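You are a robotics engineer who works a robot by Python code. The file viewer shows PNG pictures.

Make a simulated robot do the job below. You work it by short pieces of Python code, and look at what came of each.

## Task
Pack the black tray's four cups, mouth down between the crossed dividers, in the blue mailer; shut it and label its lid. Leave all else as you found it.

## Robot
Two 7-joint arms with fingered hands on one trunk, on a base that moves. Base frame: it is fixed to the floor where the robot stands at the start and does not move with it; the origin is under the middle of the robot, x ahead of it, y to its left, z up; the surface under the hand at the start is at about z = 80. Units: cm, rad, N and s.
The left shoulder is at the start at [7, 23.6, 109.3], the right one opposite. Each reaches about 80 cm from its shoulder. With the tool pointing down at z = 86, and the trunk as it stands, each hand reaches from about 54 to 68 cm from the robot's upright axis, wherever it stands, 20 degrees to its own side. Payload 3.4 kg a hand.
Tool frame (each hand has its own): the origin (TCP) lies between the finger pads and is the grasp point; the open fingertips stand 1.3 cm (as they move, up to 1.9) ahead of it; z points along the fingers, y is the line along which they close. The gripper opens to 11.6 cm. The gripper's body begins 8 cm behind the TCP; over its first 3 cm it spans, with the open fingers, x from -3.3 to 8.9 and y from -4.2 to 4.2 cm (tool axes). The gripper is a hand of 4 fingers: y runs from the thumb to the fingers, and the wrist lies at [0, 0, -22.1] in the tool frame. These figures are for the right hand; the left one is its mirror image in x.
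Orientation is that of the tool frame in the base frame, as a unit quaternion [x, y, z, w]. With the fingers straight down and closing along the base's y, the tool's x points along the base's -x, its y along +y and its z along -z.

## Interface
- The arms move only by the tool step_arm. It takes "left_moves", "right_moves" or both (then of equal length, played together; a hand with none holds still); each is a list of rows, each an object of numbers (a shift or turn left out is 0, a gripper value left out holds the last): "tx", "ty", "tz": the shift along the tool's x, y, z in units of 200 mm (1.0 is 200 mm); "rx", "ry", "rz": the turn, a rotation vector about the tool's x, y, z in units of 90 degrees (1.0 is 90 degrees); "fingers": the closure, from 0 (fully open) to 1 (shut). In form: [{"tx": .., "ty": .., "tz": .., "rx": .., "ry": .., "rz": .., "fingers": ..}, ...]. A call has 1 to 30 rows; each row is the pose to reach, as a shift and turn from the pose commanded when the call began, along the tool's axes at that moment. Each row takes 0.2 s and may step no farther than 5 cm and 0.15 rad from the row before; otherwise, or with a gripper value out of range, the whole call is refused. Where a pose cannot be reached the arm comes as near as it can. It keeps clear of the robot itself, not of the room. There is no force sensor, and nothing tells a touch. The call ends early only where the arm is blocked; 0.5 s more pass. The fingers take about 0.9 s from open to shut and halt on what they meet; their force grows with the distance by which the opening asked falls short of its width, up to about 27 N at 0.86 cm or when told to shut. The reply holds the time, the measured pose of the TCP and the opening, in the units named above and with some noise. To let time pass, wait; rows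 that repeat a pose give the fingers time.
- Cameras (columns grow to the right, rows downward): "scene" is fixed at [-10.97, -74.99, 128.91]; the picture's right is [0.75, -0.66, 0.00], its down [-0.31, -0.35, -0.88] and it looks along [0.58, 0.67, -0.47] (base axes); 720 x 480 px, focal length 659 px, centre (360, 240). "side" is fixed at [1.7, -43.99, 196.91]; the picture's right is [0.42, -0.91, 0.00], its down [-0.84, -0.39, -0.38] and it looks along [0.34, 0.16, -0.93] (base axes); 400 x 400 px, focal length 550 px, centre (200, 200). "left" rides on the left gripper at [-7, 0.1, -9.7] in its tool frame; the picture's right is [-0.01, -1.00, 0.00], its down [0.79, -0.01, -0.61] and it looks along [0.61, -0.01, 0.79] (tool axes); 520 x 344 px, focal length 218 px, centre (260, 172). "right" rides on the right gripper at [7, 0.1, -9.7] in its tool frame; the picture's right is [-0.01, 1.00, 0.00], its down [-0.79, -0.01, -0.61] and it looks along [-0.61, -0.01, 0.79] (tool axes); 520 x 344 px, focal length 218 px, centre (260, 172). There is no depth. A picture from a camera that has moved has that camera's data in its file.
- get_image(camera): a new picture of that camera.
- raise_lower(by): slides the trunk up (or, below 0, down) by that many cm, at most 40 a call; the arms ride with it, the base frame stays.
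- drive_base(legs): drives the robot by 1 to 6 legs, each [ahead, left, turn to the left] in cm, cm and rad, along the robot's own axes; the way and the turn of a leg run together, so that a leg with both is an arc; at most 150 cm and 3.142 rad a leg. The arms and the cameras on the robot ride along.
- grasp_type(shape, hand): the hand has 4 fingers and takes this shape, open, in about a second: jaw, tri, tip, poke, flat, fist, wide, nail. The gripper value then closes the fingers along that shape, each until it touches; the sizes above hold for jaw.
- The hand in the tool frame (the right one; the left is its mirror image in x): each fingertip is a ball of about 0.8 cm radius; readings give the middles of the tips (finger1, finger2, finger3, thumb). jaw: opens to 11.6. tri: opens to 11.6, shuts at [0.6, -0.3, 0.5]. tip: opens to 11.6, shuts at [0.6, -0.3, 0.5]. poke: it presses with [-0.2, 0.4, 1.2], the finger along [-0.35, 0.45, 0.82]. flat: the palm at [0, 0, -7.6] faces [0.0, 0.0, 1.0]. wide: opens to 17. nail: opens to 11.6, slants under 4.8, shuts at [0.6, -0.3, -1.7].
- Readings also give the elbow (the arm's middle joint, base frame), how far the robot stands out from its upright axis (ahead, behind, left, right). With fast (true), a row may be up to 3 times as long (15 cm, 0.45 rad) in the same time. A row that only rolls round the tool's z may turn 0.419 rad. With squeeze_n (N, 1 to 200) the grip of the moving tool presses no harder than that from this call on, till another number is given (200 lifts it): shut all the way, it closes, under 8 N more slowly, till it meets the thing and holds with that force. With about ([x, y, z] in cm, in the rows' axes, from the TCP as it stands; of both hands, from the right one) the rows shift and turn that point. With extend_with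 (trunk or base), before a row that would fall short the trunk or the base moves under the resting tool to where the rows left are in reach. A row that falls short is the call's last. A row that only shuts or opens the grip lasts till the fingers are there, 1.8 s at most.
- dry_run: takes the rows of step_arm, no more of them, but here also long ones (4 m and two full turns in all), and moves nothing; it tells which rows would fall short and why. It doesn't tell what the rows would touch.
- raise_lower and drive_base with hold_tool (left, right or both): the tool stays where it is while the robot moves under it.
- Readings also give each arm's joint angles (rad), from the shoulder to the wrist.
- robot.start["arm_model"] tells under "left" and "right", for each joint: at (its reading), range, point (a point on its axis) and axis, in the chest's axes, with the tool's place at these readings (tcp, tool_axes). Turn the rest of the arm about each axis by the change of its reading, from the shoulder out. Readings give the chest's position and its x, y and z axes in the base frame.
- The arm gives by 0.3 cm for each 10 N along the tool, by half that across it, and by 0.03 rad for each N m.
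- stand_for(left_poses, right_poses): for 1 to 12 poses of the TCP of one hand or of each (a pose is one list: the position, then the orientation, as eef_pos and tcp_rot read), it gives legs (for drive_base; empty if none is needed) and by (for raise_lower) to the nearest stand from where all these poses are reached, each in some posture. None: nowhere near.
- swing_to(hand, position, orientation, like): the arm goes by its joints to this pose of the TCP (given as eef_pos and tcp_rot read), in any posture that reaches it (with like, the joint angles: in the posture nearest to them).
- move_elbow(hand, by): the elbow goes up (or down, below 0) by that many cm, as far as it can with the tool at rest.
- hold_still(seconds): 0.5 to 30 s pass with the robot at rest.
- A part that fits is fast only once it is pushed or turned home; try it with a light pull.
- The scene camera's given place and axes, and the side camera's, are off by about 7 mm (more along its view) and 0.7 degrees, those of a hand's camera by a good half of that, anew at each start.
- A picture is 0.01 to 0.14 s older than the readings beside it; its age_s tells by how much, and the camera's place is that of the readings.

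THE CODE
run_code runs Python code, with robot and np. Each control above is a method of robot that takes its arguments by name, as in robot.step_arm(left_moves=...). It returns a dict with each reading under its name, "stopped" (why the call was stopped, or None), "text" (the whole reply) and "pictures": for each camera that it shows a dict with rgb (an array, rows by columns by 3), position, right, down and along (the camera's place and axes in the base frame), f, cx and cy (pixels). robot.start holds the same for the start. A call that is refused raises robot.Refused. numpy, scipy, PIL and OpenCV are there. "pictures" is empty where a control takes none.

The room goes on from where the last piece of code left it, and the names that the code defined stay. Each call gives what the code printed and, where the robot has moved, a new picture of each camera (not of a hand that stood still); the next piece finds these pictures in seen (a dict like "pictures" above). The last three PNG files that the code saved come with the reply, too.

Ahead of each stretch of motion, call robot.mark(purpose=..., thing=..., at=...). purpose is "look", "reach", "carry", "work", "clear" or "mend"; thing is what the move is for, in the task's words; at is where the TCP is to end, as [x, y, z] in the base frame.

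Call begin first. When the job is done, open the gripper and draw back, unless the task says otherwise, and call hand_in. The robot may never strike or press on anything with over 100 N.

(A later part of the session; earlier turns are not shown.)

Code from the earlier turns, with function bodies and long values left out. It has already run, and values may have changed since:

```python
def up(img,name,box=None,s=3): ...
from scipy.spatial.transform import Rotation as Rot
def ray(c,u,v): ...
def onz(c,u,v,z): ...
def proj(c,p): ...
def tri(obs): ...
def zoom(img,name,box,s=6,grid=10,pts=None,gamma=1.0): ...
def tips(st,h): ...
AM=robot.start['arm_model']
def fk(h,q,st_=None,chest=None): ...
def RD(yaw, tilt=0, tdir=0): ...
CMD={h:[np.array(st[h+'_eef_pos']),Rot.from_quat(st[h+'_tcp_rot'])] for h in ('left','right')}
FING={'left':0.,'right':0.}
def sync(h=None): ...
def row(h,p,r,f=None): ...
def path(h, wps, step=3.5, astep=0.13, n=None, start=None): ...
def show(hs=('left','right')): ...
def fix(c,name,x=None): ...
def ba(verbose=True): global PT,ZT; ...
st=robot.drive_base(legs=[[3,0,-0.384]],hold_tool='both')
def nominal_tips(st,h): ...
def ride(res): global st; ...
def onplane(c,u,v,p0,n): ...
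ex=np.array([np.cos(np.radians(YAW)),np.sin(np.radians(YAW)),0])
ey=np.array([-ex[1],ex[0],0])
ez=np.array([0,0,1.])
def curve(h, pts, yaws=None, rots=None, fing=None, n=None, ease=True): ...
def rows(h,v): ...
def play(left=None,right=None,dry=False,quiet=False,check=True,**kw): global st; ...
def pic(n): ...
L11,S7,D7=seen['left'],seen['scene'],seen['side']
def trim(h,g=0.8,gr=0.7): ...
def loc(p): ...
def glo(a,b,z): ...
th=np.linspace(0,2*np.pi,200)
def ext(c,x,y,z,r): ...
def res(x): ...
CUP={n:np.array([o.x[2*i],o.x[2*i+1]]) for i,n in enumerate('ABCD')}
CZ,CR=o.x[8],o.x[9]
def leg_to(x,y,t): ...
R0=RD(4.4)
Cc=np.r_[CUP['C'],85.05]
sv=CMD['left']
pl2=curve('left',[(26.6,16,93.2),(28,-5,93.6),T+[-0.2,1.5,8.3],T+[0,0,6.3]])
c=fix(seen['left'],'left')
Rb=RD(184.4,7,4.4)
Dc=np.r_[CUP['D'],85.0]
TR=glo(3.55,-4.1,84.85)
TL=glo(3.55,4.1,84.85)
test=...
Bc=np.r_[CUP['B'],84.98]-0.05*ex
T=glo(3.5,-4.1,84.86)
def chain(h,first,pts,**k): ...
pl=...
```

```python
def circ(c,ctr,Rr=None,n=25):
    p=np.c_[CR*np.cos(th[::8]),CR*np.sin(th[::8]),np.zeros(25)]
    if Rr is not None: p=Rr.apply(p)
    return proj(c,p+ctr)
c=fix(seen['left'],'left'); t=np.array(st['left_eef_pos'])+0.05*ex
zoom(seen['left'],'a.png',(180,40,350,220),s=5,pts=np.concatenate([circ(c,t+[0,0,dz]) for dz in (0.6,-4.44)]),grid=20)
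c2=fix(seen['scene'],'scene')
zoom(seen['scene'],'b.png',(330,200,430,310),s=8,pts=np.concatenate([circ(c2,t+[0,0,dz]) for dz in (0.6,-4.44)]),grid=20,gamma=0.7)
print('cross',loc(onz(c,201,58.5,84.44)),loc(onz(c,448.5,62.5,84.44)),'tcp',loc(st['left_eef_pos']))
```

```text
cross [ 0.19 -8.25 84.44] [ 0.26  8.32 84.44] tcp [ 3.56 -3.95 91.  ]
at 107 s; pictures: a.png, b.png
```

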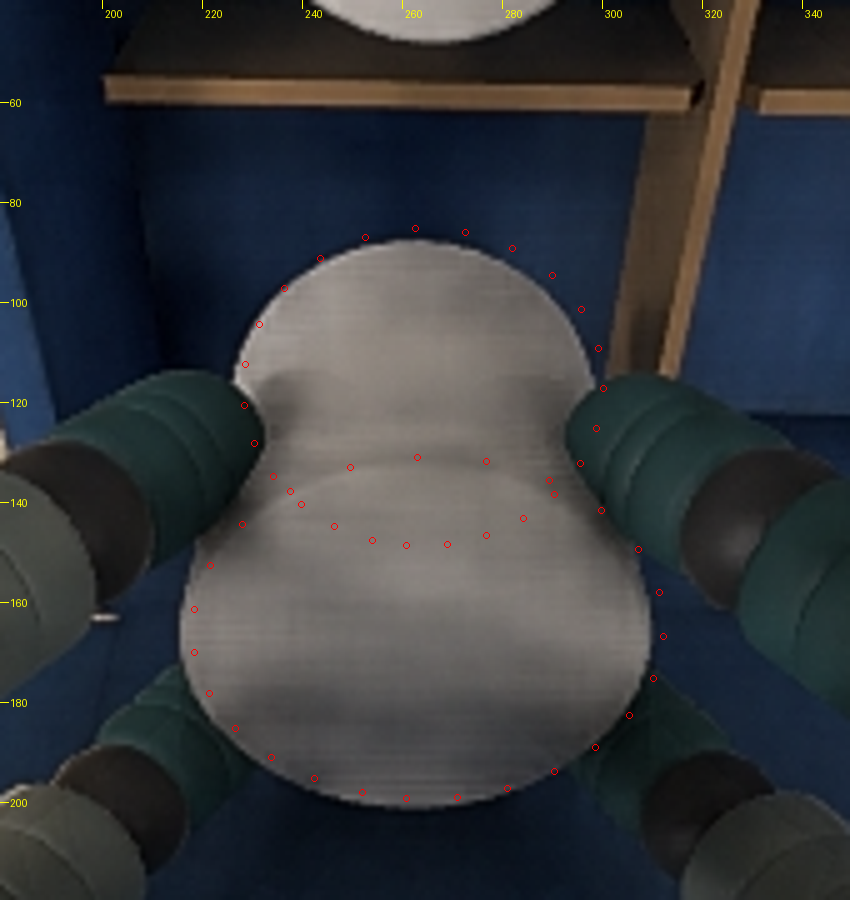

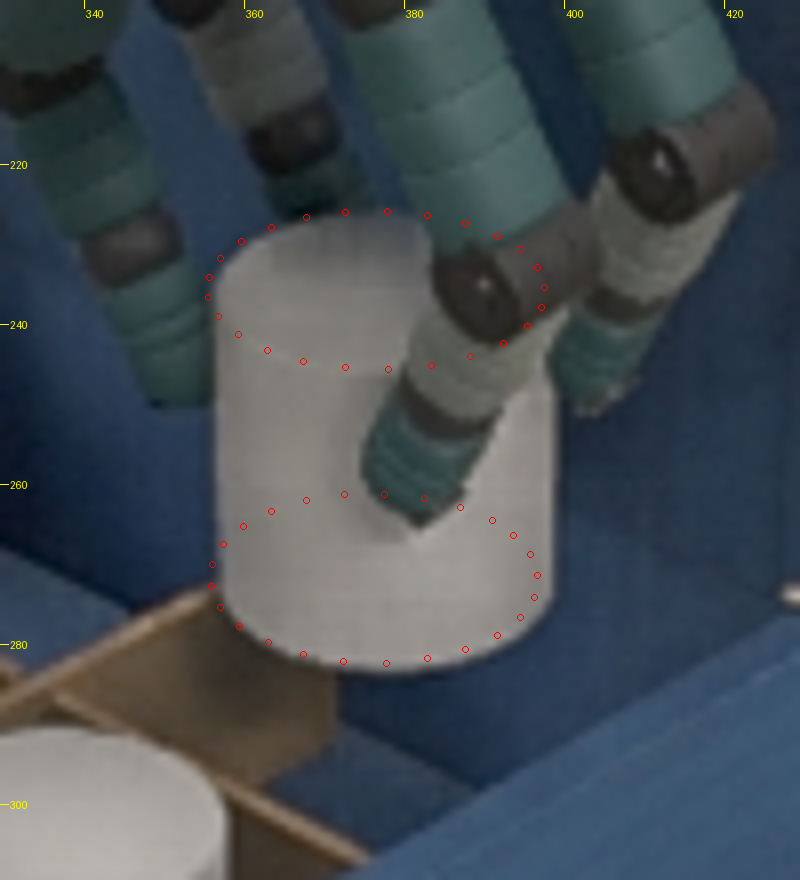

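```python
trim('left',0.6,0.4)
T=glo(3.4,-4.05,84.8)
r=play(left=path('left',[(T+[0,0,1.0],Rb,None,1.8),(T,None,None,0.5)]))
robot.mark(purpose="clear",thing="third cup",at=list(T+[0,0,5]))
r=play(left=path('left',[(None,None,0.64,1,1)]),quiet=True); print(st['left_opening'])
r=play(left=path('left',[(T+[0,0,2.2],None,0.63,1.1),(T+[-0.6,0.5,5.5],None,0.55,2)]))
Lq=pic('left'); up(Lq['rgb'],'a.png',s=2)
trim('left',0.5,0.4)
Dc=np.r_[CUP['D'],84.98]-0.05*ex
robot.mark(purpose="reach",thing="fourth cup",at=list(Dc))
pl=curve('left',[glo(1.5,10,92),Dc+[-0.3,-4,6],Dc+[0,0,3]],rots=[(0,Rb)],fing=[(1,0.47)])
r=play(left=pl); trim('left',0.7,0.5)
r=play(left=path('left',[(Dc,Rb,0.52,1.2)]))
assert np.abs(np.array(st['left_eef_pos'])-Dc).max()<0.4
r=play(left=path('left',[(None,None,1.0,1,1)]),squeeze_n=9,quiet=True)
print(st['left_opening'],st['left_fingertips']); assert 3<st['left_opening']<4
T=glo(3.4,4.1,84.82)
robot.mark(purpose="carry",thing="fourth cup",at=list(T))
pl=chain('left',[(Dc+[0,0,1.5],None,None,1.5),(Dc+[-0.2,-1,5],None,None,2.2)],[(33.8,12,92.8),glo(1.8,14,93.6),T+[-0.7,1.5,8.4],T+[0,0,6.3]])
r=play(left=pl)
```

```text
left pos [36.78, -23.82, 84.76] err [ 0.15 -0.13 -0.04] rerr [-0.  -0.1  0.1] open 3.35 q [1.267, 0.113, -1.649, 1.318, -1.963, 1.351, 2.845] elbow [19.81, 2.27, 113.14]
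t 108.4 stopped None base [-12.15, -23.69, 0.074] chest [-11.46, -23.79, 121.55]
4.22
left pos [36.06, -23.18, 90.26] err [ 0.03  0.01 -0.04] rerr [-0.1 -0.2  0.1] open 5.2 q [1.372, 0.175, -1.611, 1.457, -1.883, 1.44, 2.889] elbow [20.12, 3.94, 115.82]
t 111.1 stopped None base [-12.15, -23.69, 0.074] chest [-11.55, -23.94, 121.4]
left pos [34.34, 23.82, 87.97] err [-0.14  0.21 -0.01] rerr [-0.2 -0.1  0.1] open 6.04 q [1.33, 1.267, -1.614, 1.52, -1.667, 1.169, 1.854] elbow [2.14, 26.33, 118.51]
t 115.4 stopped None base [-12.15, -23.69, 0.074] chest [-11.59, -23.72, 121.19]
left pos [34.61, 23.55, 85.01] err [ 0.13 -0.06  0.03] rerr [-0.2 -0.1  0.1] open 5.48 q [1.274, 1.229, -1.63, 1.475, -1.677, 1.1, 1.855] elbow [3.01, 25.85, 117.6]
t 116.5 stopped None base [-12.15, -23.69, 0.074] chest [-11.58, -23.72, 121.19]
3.37 [[-1.93, 2.41, 0.34], [1.91, 2.36, 0.34], [1.93, -2.5, 0.58], [-1.85, -2.32, 0.38]]
left pos [36.27, -16.01, 91.06] err [ 0.28 -0.44 -0.06] rerr [0.3 0.1 0.1] open 3.35 q [1.389, 0.408, -1.607, 1.632, -1.864, 1.438, 2.827] elbow [18.68, 10.18, 116.5]
t 122.9 stopped None base [-12.15, -23.69, 0.074] chest [-11.49, -23.83, 121.57]
at 123 s; pictures: scene, left, side, a.png
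```

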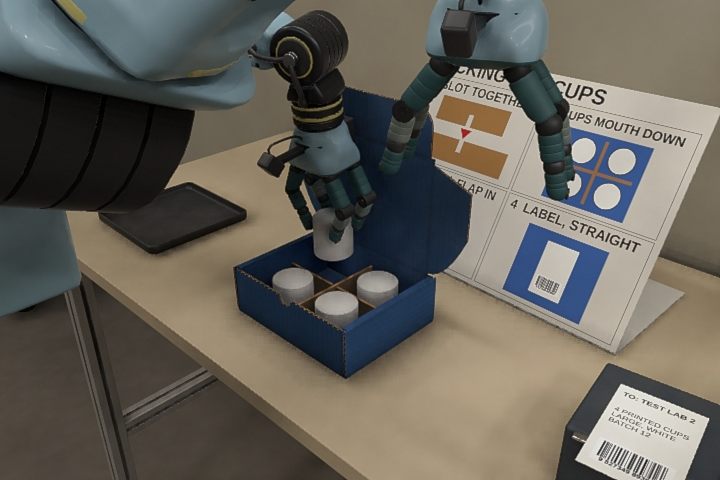

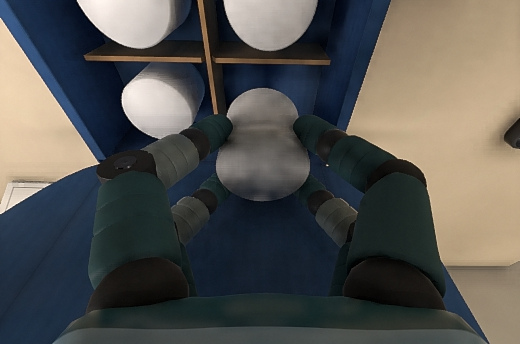

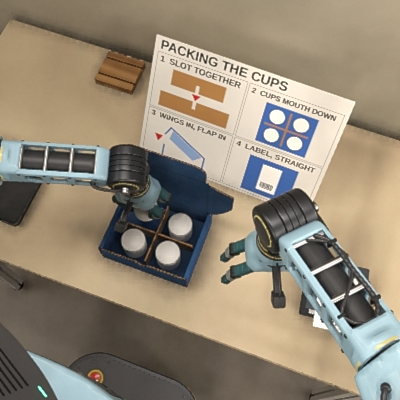

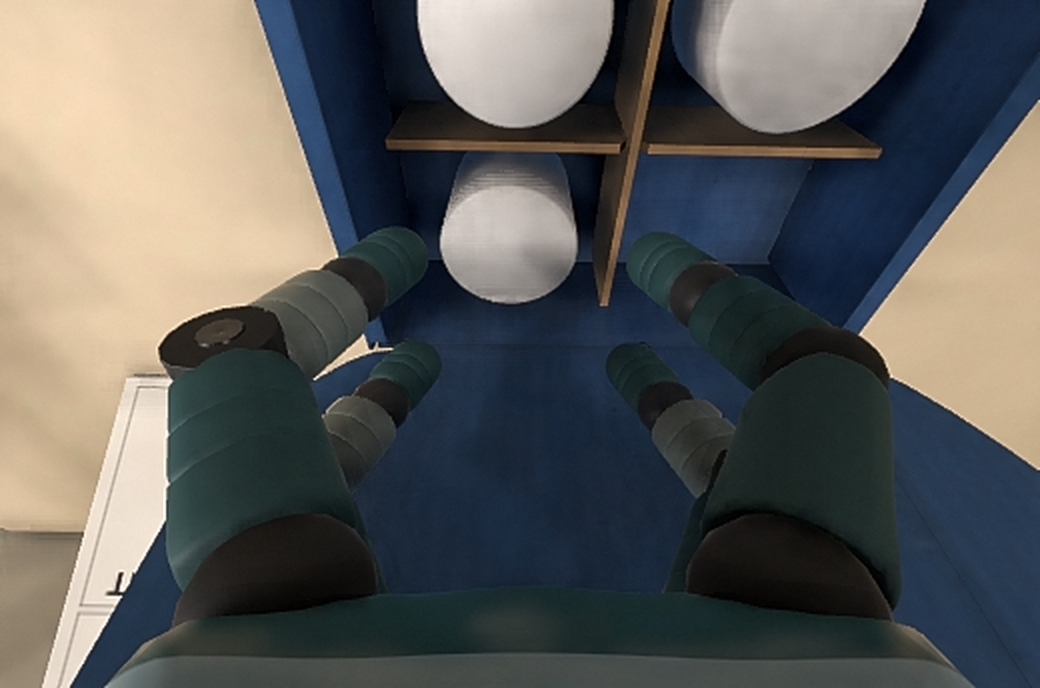

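```python
c=fix(seen['left'],'left')
print('cross',loc(onz(c,83.5,58.5,84.44)),loc(onz(c,330.5,62.5,84.44)),'tcp',loc(st['left_eef_pos']))
trim('left',0.8,0.4)
r=play(left=path('left',[(T+[0,0,1.0],Rb,None,1.8),(T,None,None,0.5)]))
robot.mark(purpose="clear",thing="fourth cup",at=list(T+[0,0,5]))
r=play(left=path('left',[(None,None,0.64,1,1)]),quiet=True); print(st['left_opening'])
r=play(left=path('left',[(T+[0,0,2.2],None,0.63,1.1),(T+[-1.2,0.5,6.5],None,0.55,2.3)]))
```

```text
cross [-2.000e-02 -8.370e+00  8.444e+01] [ 0.1   8.29 84.44] tcp [ 3.64  3.64 91.06]
left pos [35.79, -15.49, 84.82] err [-0.2   0.08  0.  ] rerr [-0.1 -0.   0.2] open 3.35 q [1.286, 0.4, -1.67, 1.571, -1.962, 1.323, 2.819] elbow [18.22, 9.98, 113.61]
t 124.6 stopped None base [-12.15, -23.69, 0.074] chest [-11.5, -23.83, 121.57]
4.01
left pos [34.77, -14.77, 91.3] err [-0.02  0.3  -0.02] rerr [ 0.1 -0.2  0.2] open 5.21 q [1.377, 0.475, -1.597, 1.724, -1.883, 1.447, 2.852] elbow [17.7, 12.23, 116.6]
t 126.7 stopped None base [-12.15, -23.69, 0.074] chest [-11.5, -23.83, 121.57]
at 127 s; pictures: scene, left, side
```

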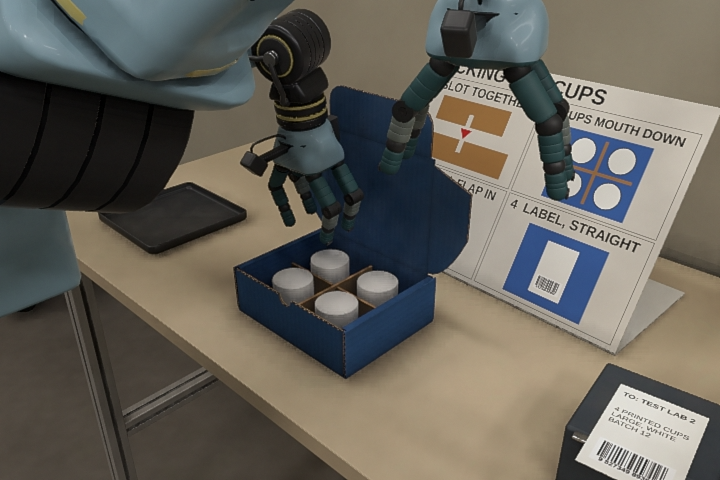

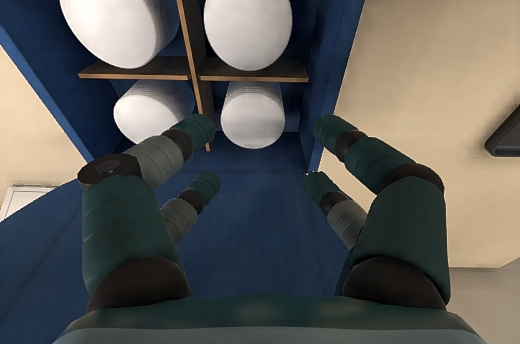

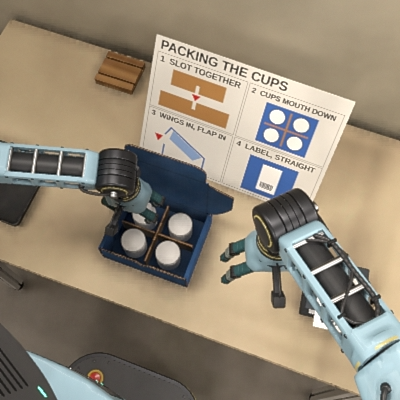

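```python
L20,S13,D13=seen['left'],seen['scene'],seen['side']; R10=pic('right'); stL20=st
zoom(S7,'a.png',(290,75,485,290),s=6,gamma=0.55,grid=10)
zoom(S13,'b.png',(290,75,485,290),s=6,gamma=0.55,grid=10)
zoom(L20,'c.png',(0,0,520,344),s=2.6,gamma=0.55,grid=20)
```

```text
at 127 s; pictures: a.png, b.png, c.png
```

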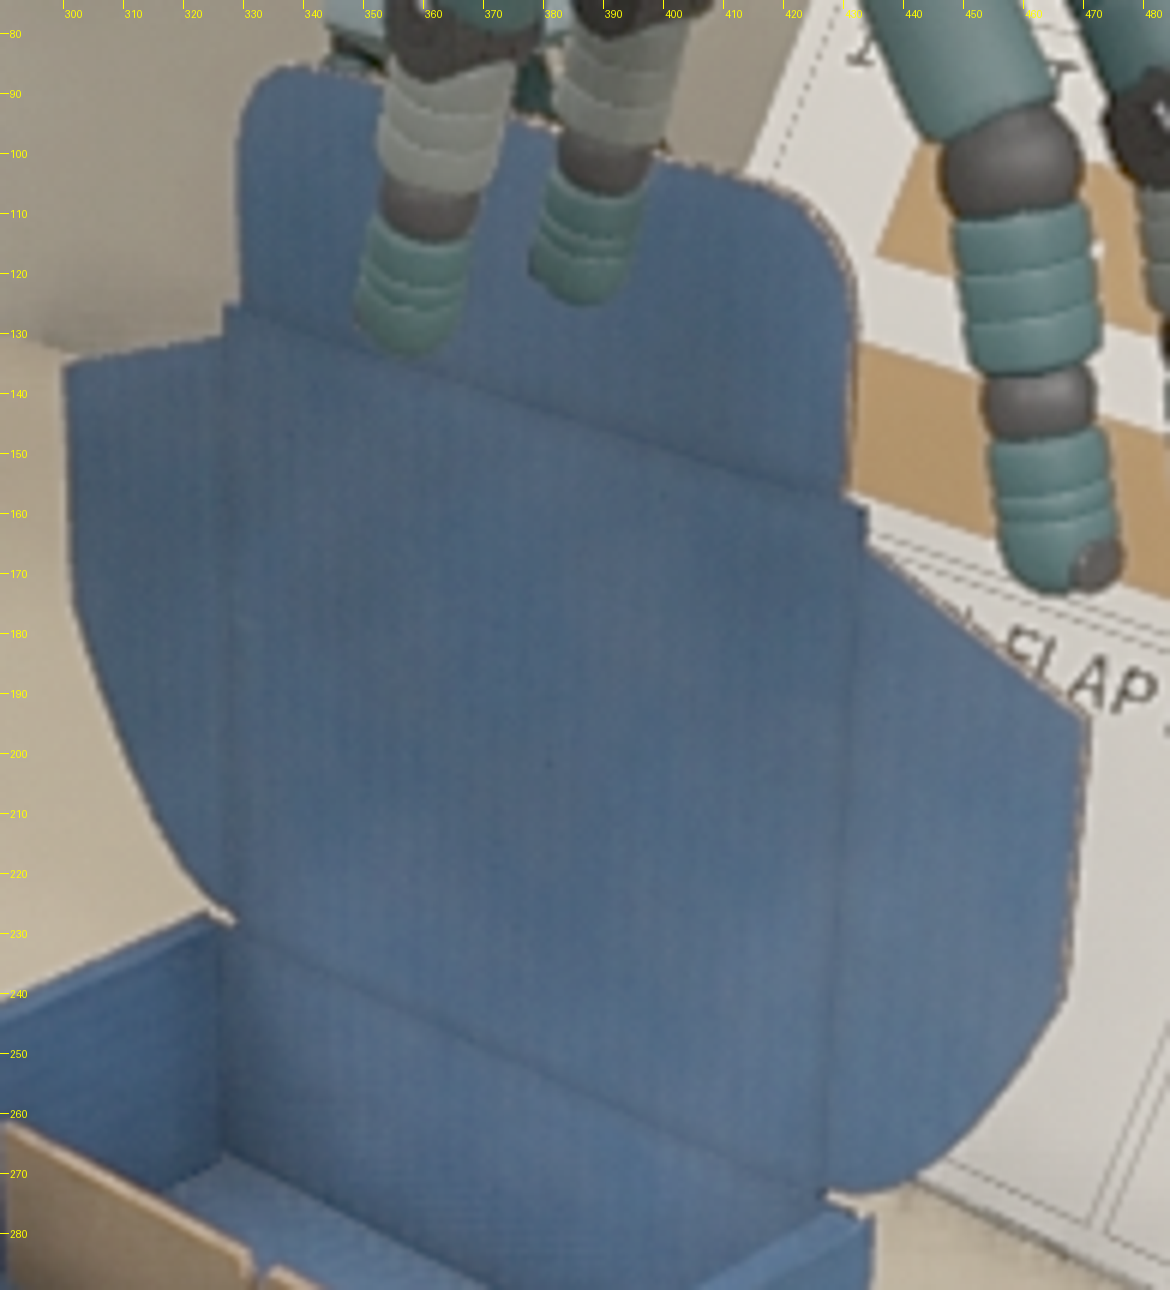

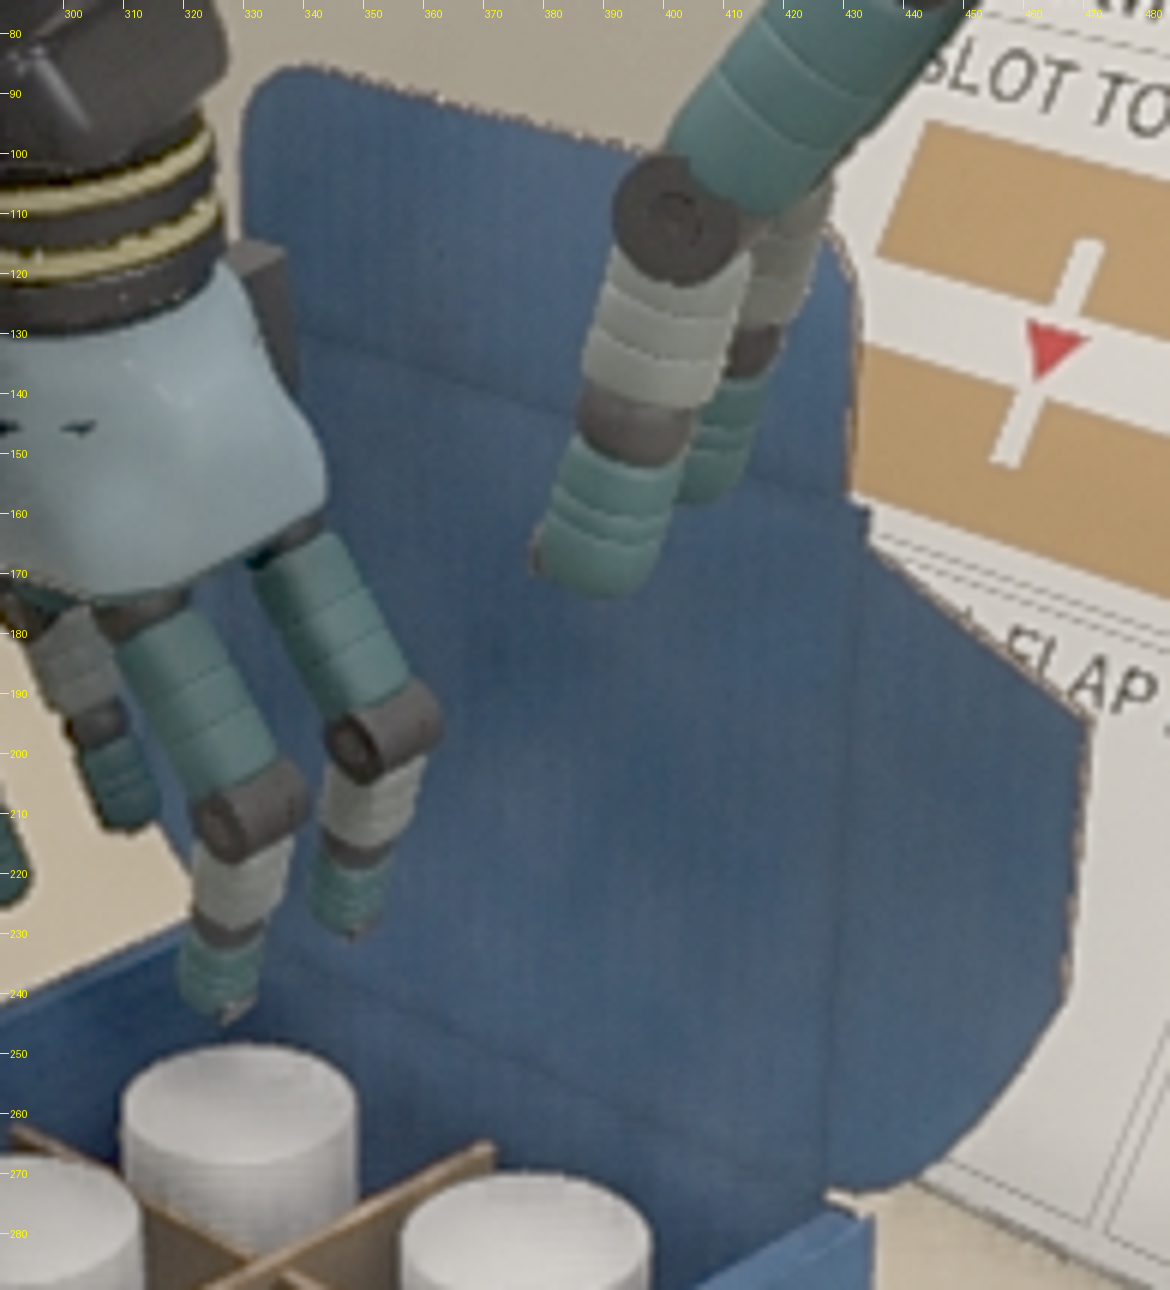

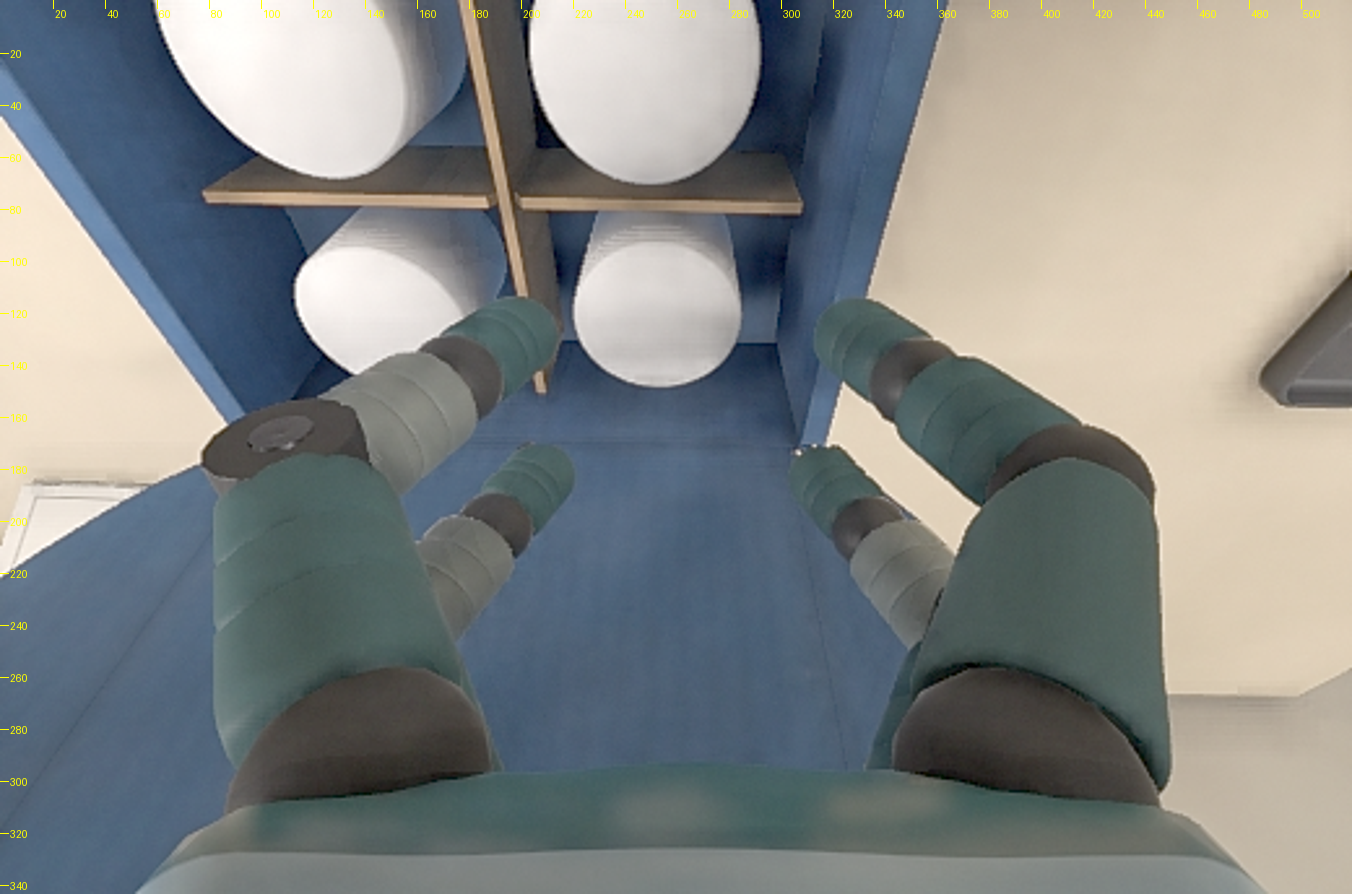

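```python
cS=fix(S7,'scene')
def z6(X,Y): return (290+X/6,75+Y/6)
ln=np.radians(1.0); nrm=ex*np.cos(ln)-ez*np.sin(ln); p0=glo(7.5,0,86.5)
for n,XY in [('Rcrease bot',(827,1190)),('Rcrease top',(857,620)),('Lcrease bot',(238,920)),('Lcrease top',(232,420)),('hinge',(520,1057)),('flap crease',(560,412)),('lid TR',(866,510)),('wing root top R',(866,545)),('RwB',(1088,718)),('RwA',(1066,995)),('curve',(1000,1100)),('curve',(940,1160)),('curve',(900,1183)),('curve',(860,1192)),('flap R',(850,490)),('flap R',(856,300)),('flap top',(740,178)),('LwB',(63,368)),('LwA',(74,605)),('lid TL',(223,303)),('flap L',(240,300))]:
    print(n,loc(onplane(cS,*z6(*XY),p0,nrm)))
c=fix(L20,'left')
print('cross',loc(onz(c,78,76,84.44)),loc(onz(c,308.5,79.5,84.44)),loc(onz(c,208.3,151.5,84.44)))
print('creases',[loc(onplane(c,*uv,p0,nrm)) for uv in [(307,190),(324,280),(77,208),(3,310),(240,170.5)]])
print('wall tops',[loc(onz(c,*uv,86.5)) for uv in [(351,2),(310,170),(365,2),(318,170),(2,28),(93,158),(2,47),(88,161)]])
```

```text
Rcrease bot [ 7.5  -8.87 86.72]
Rcrease top [ 7.72 -8.73 99.21]
Lcrease bot [ 7.5   8.58 86.72]
Lcrease top [ 7.72  8.5  98.87]
hinge [ 7.5  -0.33 86.53]
flap crease [  7.76  -1.04 101.43]
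lid TR [  7.76  -8.78 101.43]
wing root top R [  7.75  -8.84 100.75]
RwB [  7.72 -14.11  98.85]
RwA [  7.62 -14.19  93.19]
curve [  7.57 -12.9   90.41]
curve [  7.54 -11.61  88.54]
curve [  7.52 -10.68  87.63]
curve [ 7.51 -9.71 87.02]
flap R [  7.77  -8.38 101.72]
flap R [  7.83  -8.26 105.38]
flap top [  7.86  -5.39 107.07]
LwB [ 7.71 14.05 98.72]
LwA [ 7.61 13.97 92.99]
lid TL [  7.76   8.73 101.45]
flap L [  7.76   8.19 101.64]
cross [ 0.13 -8.25 84.44] [ 0.19  8.32 84.44] [6.980e+00 2.000e-02 8.444e+01]
creases [array([ 7.54,  8.77, 88.6 ]), array([ 7.66,  8.77, 95.57]), array([ 7.57, -8.92, 90.59]), array([ 7.69, -8.97, 97.25]), array([ 7.5 ,  3.11, 86.42])]
wall tops [array([-4.5 ,  9.37, 86.5 ]), array([ 7.27,  9.31, 86.5 ]), array([-4.5 , 10.07, 86.5 ]), array([ 7.26, 10.01, 86.5 ]), array([-3.19, -9.22, 86.5 ]), array([ 6.13, -9.21, 86.5 ]), array([-2.26, -9.98, 86.5 ]), array([ 6.48, -9.82, 86.5 ])]
at 127 s; pictures: none, as the robot has not moved
```

```python
HX,HZ=7.62,86.5
def lidframe(phi):
    p=np.radians(phi); return glo(HX,0,HZ), -ex*np.sin(p)+ez*np.cos(p), -ex*np.cos(p)-ez*np.sin(p)
def wingpose(sg,beta,phi=-1.2,back=0,gam=40,s=10.7,w=3.4,off=0):
    H,sh,n=lidframe(phi); b=np.radians(beta); g=np.radians(gam)
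    wh=sg*ey*np.cos(b)+n*np.sin(b); wn=-sg*ey*np.sin(b)+n*np.cos(b)
    z=-wh*np.cos(g)-sh*np.sin(g); upv=sh*np.cos(g)-wh*np.sin(g)
    x=upv if sg>0 else -upv
    y=np.cross(z,x)
    return H+sg*8.75*ey+s*sh+w*wh+off*wn-(0.4+back)*z, Rot.from_matrix(np.c_[x,y,z])
for sg,h in ((1,'left'),(-1,'right')):
    w=[wingpose(sg,0,back=5.5),wingpose(sg,0)]+[wingpose(sg,b) for b in (20,40,60,80,100,110,120,130)]
    print(h,[loc(x[0]) for x in w[:2]])
    play(**{h:[(p,r,0.7) for p,r in w]},dry=True)
```

```text
left [array([  7.92,  16.67, 100.99]), array([ 7.85, 12.46, 97.45])]
left hand would fall short: row 7, 8, 9, 10 (row 7: joint 5, 7 at its end (1 is at the shoulder); short by 0.5 cm and 0.122 rad; another posture of the arm reaches the last pose; with extend_with the robot looks for a place from which the rows are in reach)
left fingertips at the last pose, as now bent (base frame): [[38.9, -16.1, 95.8], [40.7, -14.3, 98.7], [36.0, -9.5, 98.8], [34.2, -11.2, 95.9]]
right [array([  7.92, -16.67, 100.99]), array([  7.85, -12.46,  97.45])]
right hand would fall short: row 1, 2, 3, 5, 6, 7, 8, 9, 10 (row 1: joint 1, 7 at its end (1 is at the shoulder); short by 1.3 cm and 0.105 rad; the last pose is in reach with the trunk moved by -15.0 cm; with extend_with the robot looks for a place from which the rows are in reach)
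right fingertips at the last pose, as now bent (base frame): [[41.4, -19.8, 95.7], [43.5, -21.3, 98.5], [35.8, -32.0, 98.7], [33.8, -30.6, 95.9]]
at 127 s; pictures: scene, side
```

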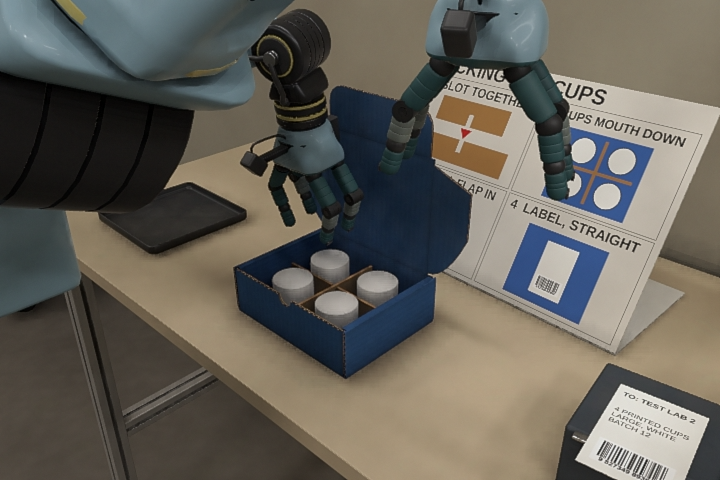

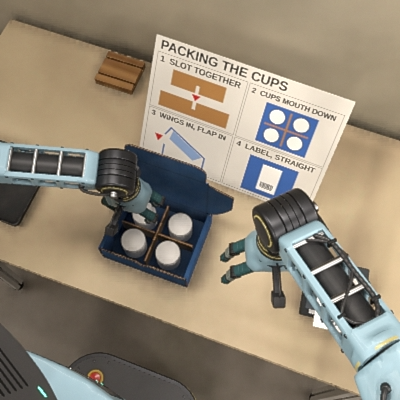

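```python
def chest_now(dz=0,dx=0,dy=0): return (np.array(st['chest position'])+dz*ez+dx*ex+dy*ey,np.array(st['chest axes']).T)
AX={h:np.array(AM[h]['axis'])/np.linalg.norm(AM[h]['axis'],axis=1)[:,None] for h in AM}
def rod(a,t):
    K=np.array([[0,-a[2],a[1]],[a[2],0,-a[0]],[-a[1],a[0],0]]); return np.eye(3)+np.sin(t)*K+(1-np.cos(t))*K@K
def fkj(h,q,chest):
    m=AM[h]; Rr=np.eye(3); t=np.zeros(3); P_=[];A_=[]
    for i in range(7):
        p=np.array(m['point'][i]); P_.append(Rr@p+t); A_.append(Rr@AX[h][i])
        Ri=rod(AX[h][i],q[i]-m['at'][i]); t=t+Rr@(p-Ri@p); Rr=Rr@Ri
    c0,Cm=chest; tcp=Cm@(Rr@np.array(m['tcp'])+t)+c0; T_=Cm@Rr@np.array(m['tool_axes']).T
    P_=np.array(P_)@Cm.T+c0; A_=np.array(A_)@Cm.T
    return tcp,T_,P_,np.r_[np.cross(A_,tcp-P_).T/20,A_.T]
def ik(h,p,r,q0,chest,it=40,g=0.05):
    q=np.array(q0,float); lim=np.array(AM[h]['range']); mid=lim.mean(1); hw=(lim[:,1]-lim[:,0])/2; Rt=r.as_matrix()
    for k in range(it):
        tcp,T_,P_,J=fkj(h,q,chest)
        e=np.r_[(p-tcp)/20,Rot.from_matrix(Rt@T_.T).as_rotvec()]
        Ji=J.T@np.linalg.inv(J@J.T+1e-3*np.eye(6))
        u=(q-mid)/hw; z=-g*(u**7*4+0.05*u)/hw if k<it-8 else np.zeros(7)
        dq=Ji@e+(np.eye(7)-Ji@J)@z; dq*=min(1,0.3/max(1e-9,np.abs(dq).max()))
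        q=np.clip(q+dq,lim[:,0],lim[:,1])
    return q,np.linalg.norm(e),P_
def follow(h,poses,q0,chest,pr=False):
    q=q0; lim=np.array(AM[h]['range']); worst=9; we=0; out=[]
    for x in poses:
        q,e,P_=ik(h,x[0],x[1],q,chest); m=np.minimum(q-lim[:,0],lim[:,1]-q); out.append(q)
        if m.min()<worst: worst=m.min(); wj=m.argmin()+1
        we=max(we,e)
        if pr: print(q.round(2),round(e,3),'elb',loc(P_[3]),'wr',loc(P_[5]))
    return round(worst,2),wj,round(we,3),out
def wingpose(sg,beta,phi=-1.2,back=0,gam=40,s=10.7,w=3.4,off=0,cam='low'):
    H,sh,n=lidframe(phi); b=np.radians(beta); g=np.radians(gam)
    wh=sg*ey*np.cos(b)+n*np.sin(b); wn=-sg*ey*np.sin(b)+n*np.cos(b)
    z=-wh*np.cos(g)-sh*np.sin(g); upv=sh*np.cos(g)-wh*np.sin(g)
    x=upv*sg*(1 if cam=='low' else -1)
    y=np.cross(z,x)
    return H+sg*8.75*ey+s*sh+w*wh+off*wn-(0.4+back)*z, Rot.from_matrix(np.c_[x,y,z])
def between(a,b,n,via=None):
    dv=(a[1].inv()*b[1]).as_rotvec(); return [(a[0]+(b[0]-a[0])*k/n,a[1]*Rot.from_rotvec(dv*k/n)) for k in range(1,n+1)]
for sg,h in ((1,'left'),(-1,'right')):
  for cam in ('low','up'):
    for gam in (40,60):
      for dz in (0,-10):
        pre=wingpose(sg,0,back=5.5,gam=gam,cam=cam)
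        midp=(glo(2,sg*18,103),RD(94.4) if cam=='low' else RD(-85.6)) 
        if cam=='low': seq=between(CMD[h],midp,4)
        elif h=='left': seq=between(CMD[h],(midp[0],RD(50)),4)+between((midp[0],RD(50)),midp,4)
        else: seq=between(CMD[h],midp,4)
        seq+=between(midp,pre,3)
        fold=[wingpose(sg,b,gam=gam,cam=cam) for b in range(0,131,13)]
        a=follow(h,seq,st[h+'_joint angles'],chest_now(dz)); b=follow(h,fold,a[3][-1],chest_now(dz))
        print(h,cam,gam,dz,a[:3],b[:3],b[3][0].round(2),b[3][-1].round(2))
```

```text
left low 40 0 (np.float64(0.46), np.int64(6), np.float64(0.0)) (np.float64(0.0), np.int64(5), np.float64(0.533)) [ 1.27  0.9  -1.45  1.44 -0.9   1.08  0.28] [ 0.93  0.16 -1.27  1.77 -2.86  2.01  3.  ]
left low 40 -10 (np.float64(0.34), np.int64(6), np.float64(0.0)) (np.float64(0.0), np.int64(6), np.float64(0.594)) [ 1.54  0.93 -1.53  1.5  -0.8   1.17  0.42] [ 1.12  0.09 -1.17  1.81 -2.86  2.01  3.  ]
left low 60 0 (np.float64(0.46), np.int64(6), np.float64(0.0)) (np.float64(0.0), np.int64(7), np.float64(0.27)) [ 1.46  0.81 -1.56  1.5  -1.21  1.19  0.61] [ 0.83  0.11 -0.93  1.71 -2.86  2.01  3.  ]
left low 60 -10 (np.float64(0.34), np.int64(6), np.float64(0.0)) (np.float64(0.0), np.int64(7), np.float64(0.531)) [ 1.73  0.8  -1.64  1.5  -1.04  1.31  0.66] [ 1.11  0.07 -0.9   1.72 -2.72  2.01  3.  ]
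left up 40 0 (np.float64(0.17), np.int64(7), np.float64(0.0)) (np.float64(0.07), np.int64(5), np.float64(0.0)) [ 1.05  0.85 -1.12  1.44 -1.1   1.19 -2.78] [ 1.82  0.05 -2.09  1.72 -1.99  1.66  0.83]
left up 40 -10 (np.float64(0.3), np.int64(7), np.float64(0.0)) (np.float64(0.16), np.int64(4), np.float64(0.0)) [ 1.35  0.91 -1.25  1.5  -0.96  1.25 -2.64] [ 2.12  0.07 -2.05  1.78 -1.74  1.65  0.72]
left up 60 0 (np.float64(0.45), np.int64(6), np.float64(0.0)) (np.float64(0.42), np.int64(4), np.float64(0.0)) [ 1.39  0.8  -1.46  1.5  -1.26  1.23 -2.52] [ 1.76  0.26 -1.91  1.7  -1.85  1.55  0.59]
left up 60 -10 (np.float64(0.34), np.int64(6), np.float64(0.0)) (np.float64(0.42), np.int64(4), np.float64(0.0)) [ 1.65  0.8  -1.53  1.5  -1.11  1.35 -2.45] [ 2.05  0.26 -1.91  1.7  -1.58  1.57  0.5 ]
right low 40 0 (np.float64(0.0), np.int64(1), np.float64(0.328)) (np.float64(0.0), np.int64(1), np.float64(2.646)) [-1.15  2.36  0.91  1.47  2.85 -0.88 -3.  ] [-1.15  2.57  1.51  2.45  2.86  2.01 -3.  ]
right low 40 -10 (np.float64(0.01), np.int64(1), np.float64(0.0)) (np.float64(0.0), np.int64(1), np.float64(5.046)) [-1.15  2.33  0.98  1.48  2.78 -1.01 -2.97] [-1.15  2.57  1.3   1.89 -1.92  1.87 -2.39]
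right low 60 0 (np.float64(0.01), np.int64(1), np.float64(0.0)) (np.float64(0.0), np.int64(1), np.float64(0.814)) [-1.15  2.53  0.82  1.48  2.54 -0.88 -2.8 ] [-1.15  2.57  1.14  1.8   1.37 -1.46  0.68]
right low 60 -10 (np.float64(0.1), np.int64(2), np.float64(0.0)) (np.float64(0.0), np.int64(2), np.float64(0.652)) [-1.09  2.45  1.04  1.48  2.43 -1.13 -2.63] [-1.15  2.57  1.35  1.75  1.47 -1.67  0.53]
right up 40 0 (np.float64(0.0), np.int64(1), np.float64(0.158)) (np.float64(0.0), np.int64(1), np.float64(2.657)) [-1.15  2.4   0.83  1.44  2.86 -0.87 -0.09] [-1.15  2.57  1.52  2.43  2.86  2.01  0.06]
right up 40 -10 (np.float64(0.06), np.int64(1), np.float64(0.0)) (np.float64(0.0), np.int64(1), np.float64(4.72)) [-1.15  2.33  0.97  1.48  2.79 -1.01  0.16] [-1.15  2.57  1.3   1.89 -1.92  1.87  0.76]
right up 60 0 (np.float64(0.04), np.int64(1), np.float64(0.0)) (np.float64(0.0), np.int64(1), np.float64(0.966)) [-1.15  2.54  0.81  1.48  2.55 -0.88  0.33] [-1.15  2.57  1.26  1.8   1.31 -1.59  3.  ]
right up 60 -10 (np.float64(0.1), np.int64(2), np.float64(0.0)) (np.float64(0.0), np.int64(2), np.float64(0.694)) [-1.07  2.47  1.    1.48  2.46 -1.11  0.49] [-1.15  2.57  1.38  1.76  1.44 -1.68  3.  ]
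at 127 s; pictures: none, as the robot has not moved
```

```python
def wp(sg,beta,phi=-1.2,back=0,gam=90,s=11.3,w=4.2,off=0,lag=0):
    # (s,w): where the inner fingertip pair sits on the wing
    H,sh,n=lidframe(phi); b=np.radians(beta); g=np.radians(gam)
    wh=sg*ey*np.cos(b)+n*np.sin(b); wn=-sg*ey*np.sin(b)+n*np.cos(b)
    pt=H+sg*8.75*ey+s*sh+w*wh+off*wn
    b=np.radians(beta-lag); wh=sg*ey*np.cos(b)+n*np.sin(b)
    z=-wh*np.cos(g)-sh*np.sin(g); upv=sh*np.cos(g)-wh*np.sin(g)
    x=upv*sg; y=np.cross(z,x)
    return pt-1.9*upv-(0.4+back)*z, Rot.from_matrix(np.c_[x,y,z])
for gam in (90,82):
  plans={}
  for sg,h in ((1,'left'),(-1,'right')):
    w=[wp(sg,0,back=4.5,gam=gam),wp(sg,0,gam=gam)]+[wp(sg,b,gam=gam) for b in (20,40,60,80,88,95,103,110,120)]
    print(h,gam,[loc(x[0]) for x in w[:2]])
    play(**{h:[(p,r,0.7) for p,r in w]},dry=True)
    plans[h]=[(p,r,0.7) for p,r in w[:8]]
  play(**plans,dry=True)
```

```text
left 90 [array([  7.96,  14.85, 102.7 ]), array([ 7.87, 14.85, 98.2 ])]
every row is in reach
left fingertips at the last pose, as now bent (base frame): [[35.2, -17.7, 97.9], [38.4, -15.6, 97.9], [34.5, -10.0, 97.9], [31.4, -12.1, 98.0]]
right 90 [array([  7.96, -14.85, 102.7 ]), array([  7.87, -14.85,  98.2 ])]
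right hand would fall short: row 1, 2, 3, 4, 5, 6, 7, 8, 9, 10, 11 (row 1: joint 1, 2 at its end (1 is at the shoulder); short by 2.7 cm and 0.175 rad; another posture of the arm reaches the last pose; with extend_with the robot looks for a place from which the rows are in reach)
right fingertips at the last pose, as now bent (base frame): [[37.0, -18.5, 97.8], [40.4, -20.1, 97.7], [34.7, -32.0, 97.9], [31.3, -30.4, 97.9]]
right hand would fall short: row 1, 2, 3, 4, 5, 6, 7, 8 (row 1: joint 1, 2 at its end (1 is at the shoulder); short by 2.6 cm and 0.157 rad; another posture of the arm reaches the last pose; with extend_with the robot looks for a place from which the rows are in reach)
left fingertips at the last pose, as now bent (base frame): [[32.6, -15.1, 98.0], [36.3, -14.4, 97.9], [35.2, -7.7, 97.9], [31.4, -8.4, 98.0]]
right fingertips at the last pose, as now bent (base frame): [[33.4, -21.2, 97.9], [37.2, -21.2, 97.8], [37.1, -34.4, 97.8], [33.3, -34.4, 97.9]]
left 82 [array([  7.95,  15.51, 102.38]), array([ 7.86, 14.89, 97.93])]
every row is in reach
left fingertips at the last pose, as now bent (base frame): [[35.3, -17.7, 97.4], [38.4, -15.6, 97.9], [34.5, -10.0, 97.9], [31.4, -12.1, 97.5]]
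right 82 [array([  7.95, -15.51, 102.38]), array([  7.86, -14.89,  97.93])]
right hand would fall short: row 2, 3, 6, 7, 8, 9, 10, 11 (row 2: joint 1, 2 at its end (1 is at the shoulder); short by 4.5 cm and 0.0 rad; another posture of the arm reaches the last pose; with extend_with the robot looks for a place from which the rows are in reach)
right fingertips at the last pose, as now bent (base frame): [[37.0, -18.5, 97.2], [40.4, -20.1, 97.7], [34.7, -32.0, 97.9], [31.3, -30.4, 97.4]]
right hand would fall short: row 2, 3, 6, 7, 8 (row 2: joint 1, 2 at its end (1 is at the shoulder); short by 4.5 cm and 0.0 rad; another posture of the arm reaches the last pose; with extend_with the robot looks for a place from which the rows are in reach)
left fingertips at the last pose, as now bent (base frame): [[32.6, -15.1, 97.5], [36.3, -14.4, 97.9], [35.2, -7.7, 97.9], [31.5, -8.4, 97.5]]
right fingertips at the last pose, as now bent (base frame): [[33.4, -21.2, 97.3], [37.2, -21.2, 97.8], [37.1, -34.4, 97.8], [33.4, -34.4, 97.4]]
at 127 s; pictures: scene, side
```

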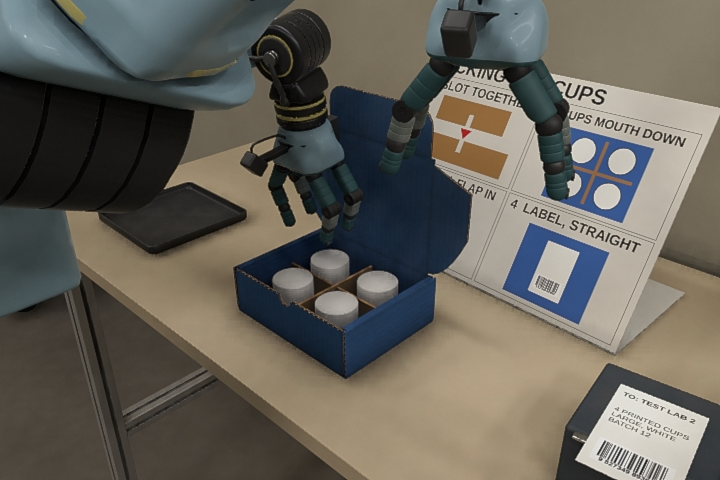

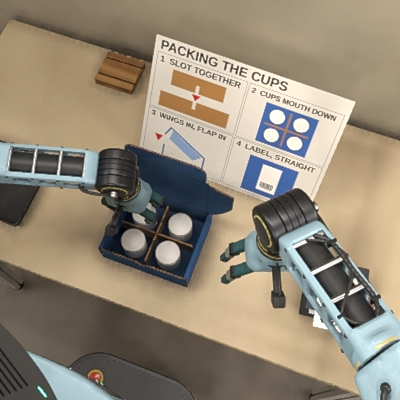

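```python
rng=np.random.default_rng(0)
ch=chest_now(); lim=np.array(AM['right']['range'])
pre=wp(-1,0,back=4.5)
sols=[]
for k in range(40):
    q0=lim[:,0]+(lim[:,1]-lim[:,0])*rng.uniform(0.1,0.9,7)
    q,e,P_=ik('right',pre[0],pre[1],q0,ch,it=60,g=0.02)
    if e<1e-3: sols.append((q,P_))
qn=np.array(st['right_joint angles']); print('now',qn)
for q,P_ in sorted(sols,key=lambda s:np.abs(s[0]-qn).max()): print(q.round(2),'elb',loc(P_[3]),round(np.abs(q-qn).max(),2))
```

```text
now [-0.386  2.306  0.56   2.129  2.185 -1.278 -1.14 ]
[ 1.38  0.51 -1.19  1.43  1.37 -1.84 -2.29] elb [-13.21 -35.14 117.78] 1.8
[ 1.35  0.5  -1.15  1.43  1.34 -1.86 -2.29] elb [-13.21 -34.92 117.19] 1.81
[ 2.1   0.41 -2.26  1.43  2.16 -1.26 -2.4 ] elb [-14.73 -32.84 133.19] 2.82
[ 2.14  0.37 -2.32  1.43 -0.91  1.22  0.71] elb [-14.93 -32.11 134.09] 3.1
[ 2.    0.47 -2.1   1.43 -1.11  1.34  0.79] elb [-14.31 -34.2  130.99] 3.3
[ 1.44  0.53 -1.28  1.43 -1.7   1.79  0.86] elb [-13.22 -35.55 119.17] 3.88
[ 1.37  0.51 -1.17  1.43 -1.78  1.85  0.85] elb [-13.21 -35.06 117.59] 3.97
at 127 s; pictures: none, as the robot has not moved
```

```python
tgt=(glo(6.5,-17,105.5),RD(94.4))
q,e,P_=ik('right',tgt[0],tgt[1],[1.7,0.55,-1.55,1.43,1.6,-1.65,-2.3],ch,g=0.0); print(q.round(2),e,loc(P_[3])); qR=q
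for s in np.linspace(0,1,11):
    qq=qn+(q-qn)*s; tcp,T_,P_,J=fkj('right',qq,ch); print(round(s,1),loc(tcp),T_[:,2].round(2),'elb',loc(P_[3]),'wr',loc(P_[5]))
seq=[wp(-1,0,back=4.5)]+[wp(-1,b) for b in range(0,131,13)]
follow('right',seq,q,ch,pr=True)[:3]
```

```text
[ 1.68  0.66 -1.54  1.54  1.66 -1.67 -2.26] 6.402317531005783e-16 [-14.86 -38.49 124.29]
0.0 [ -6.47 -23.63 109.34] [-0. -0. -1.] elb [-28.58 -43.23 138.73] wr [ -6.43 -23.58 131.49]
0.1 [ -4.69 -30.02 111.3 ] [ 0.07  0.07 -1.  ] elb [-32.76 -46.43 136.47] wr [ -6.46 -31.34 133.34]
0.2 [ -4.19 -34.87 111.5 ] [ 0.12  0.15 -0.98] elb [-35.69 -48.89 132.84] wr [ -7.21 -38.03 133.22]
0.3 [ -3.87 -37.5  110.09] [ 0.15  0.25 -0.96] elb [-36.92 -50.52 128.42] wr [ -7.55 -42.84 131.27]
0.4 [ -3.05 -37.64 107.78] [ 0.14  0.35 -0.93] elb [-36.29 -51.25 123.94] wr [ -6.73 -45.21 128.27]
0.5 [ -1.59 -35.48 105.45] [ 0.1   0.43 -0.9 ] elb [-33.93 -51.06 120.12] wr [ -4.53 -44.9  125.29]
0.6 [  0.25 -31.62 103.76] [ 0.04  0.47 -0.88] elb [-30.24 -49.97 117.57] wr [ -1.37 -42.03 123.25]
0.7 [  2.03 -26.93 102.97] [-0.03  0.46 -0.89] elb [-25.82 -48.06 116.71] wr [  1.97 -37.05 122.68]
0.8 [  3.54 -22.4  103.02] [-0.08  0.37 -0.93] elb [-21.35 -45.42 117.66] wr [  4.67 -30.66 123.54]
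0.9 [  4.91 -18.9  103.81] [-0.07  0.21 -0.97] elb [-17.51 -42.18 120.31] wr [  6.19 -23.71 125.39]
1.0 [  6.5 -17.  105.5] [-0. -0. -1.] elb [-14.86 -38.49 124.29] wr [  6.5  -17.   127.65]
[ 1.7   0.55 -1.65  1.43  1.69 -1.59 -2.28] 0.0 elb [-13.5  -36.03 124.46] wr [  8.42 -14.85 124.84]
[ 1.63  0.55 -1.7   1.44  1.65 -1.5  -2.27] 0.0 elb [-13.4  -36.1  122.75] wr [  8.33 -14.85 120.34]
[ 1.64  0.59 -1.71  1.51  1.65 -1.49 -2.  ] 0.0 elb [-13.8  -36.86 123.  ] wr [  6.95 -14.7  120.37]
[ 1.66  0.6  -1.72  1.58  1.66 -1.48 -1.73] 0.0 elb [-14.06 -37.31 123.22] wr [  5.65 -14.23 120.4 ]
[ 1.66  0.61 -1.72  1.63  1.66 -1.48 -1.46] 0.0 elb [-14.14 -37.43 123.4 ] wr [  4.49 -13.49 120.42]
[ 1.67  0.6  -1.73  1.67  1.66 -1.47 -1.19] 0.0 elb [-14.04 -37.22 123.56] wr [  3.52 -12.51 120.44]
[ 1.68  0.58 -1.73  1.69  1.67 -1.47 -0.92] 0.0 elb [-13.77 -36.71 123.7 ] wr [  2.8  -11.33 120.46]
[ 1.68  0.55 -1.73  1.69  1.67 -1.46 -0.66] 0.0 elb [-13.38 -35.91 123.81] wr [  2.36 -10.02 120.47]
[ 1.68  0.51 -1.74  1.67  1.67 -1.46 -0.41] 0.0 elb [-12.91 -34.88 123.89] wr [  2.23  -8.65 120.47]
[ 1.68  0.46 -1.74  1.63  1.68 -1.46 -0.18] 0.0 elb [-12.42 -33.68 123.93] wr [  2.41  -7.28 120.47]
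[ 1.68  0.41 -1.74  1.58  1.69 -1.46  0.05] 0.0 elb [-11.96 -32.37 123.92] wr [  2.9   -5.98 120.46]
[ 1.67  0.36 -1.73  1.52  1.69 -1.46  0.26] 0.0 elb [-11.55 -31.03 123.84] wr [  3.66  -4.83 120.44]
at 127 s; pictures: none, as the robot has not moved
```

```python
robot.mark(purpose="reach",thing="the lid's wings",at=[float(v) for v in wp(-1,0)[0]])
st=robot.swing_to(hand='right',position=[float(v) for v in tgt[0]],orientation=[float(v) for v in tgt[1].as_quat()],like=[float(v) for v in qR])
CMD['right']=[tgt[0].copy(),tgt[1]]; show()
```

```text
left pos [34.68, -14.93, 91.36] err [-0.11  0.14  0.04] rerr [0.1 0.  0.1] open 5.21 q [1.403, 0.476, -1.616, 1.733, -1.862, 1.44, 2.861] elbow [17.93, 12.02, 116.67]
right pos [40.67, -36.37, 105.5] err [-0.06 -0.01  0.  ] rerr [ 0.  -0.2  0.1] open 11.61 q [1.667, 0.658, -1.501, 1.553, 1.641, -1.698, -2.25] elbow [21.12, -59.59, 123.82]
t 130.7 stopped None base [-12.15, -23.69, 0.074] chest [-11.53, -23.77, 121.12]
at 131 s; pictures: scene, right, side
```

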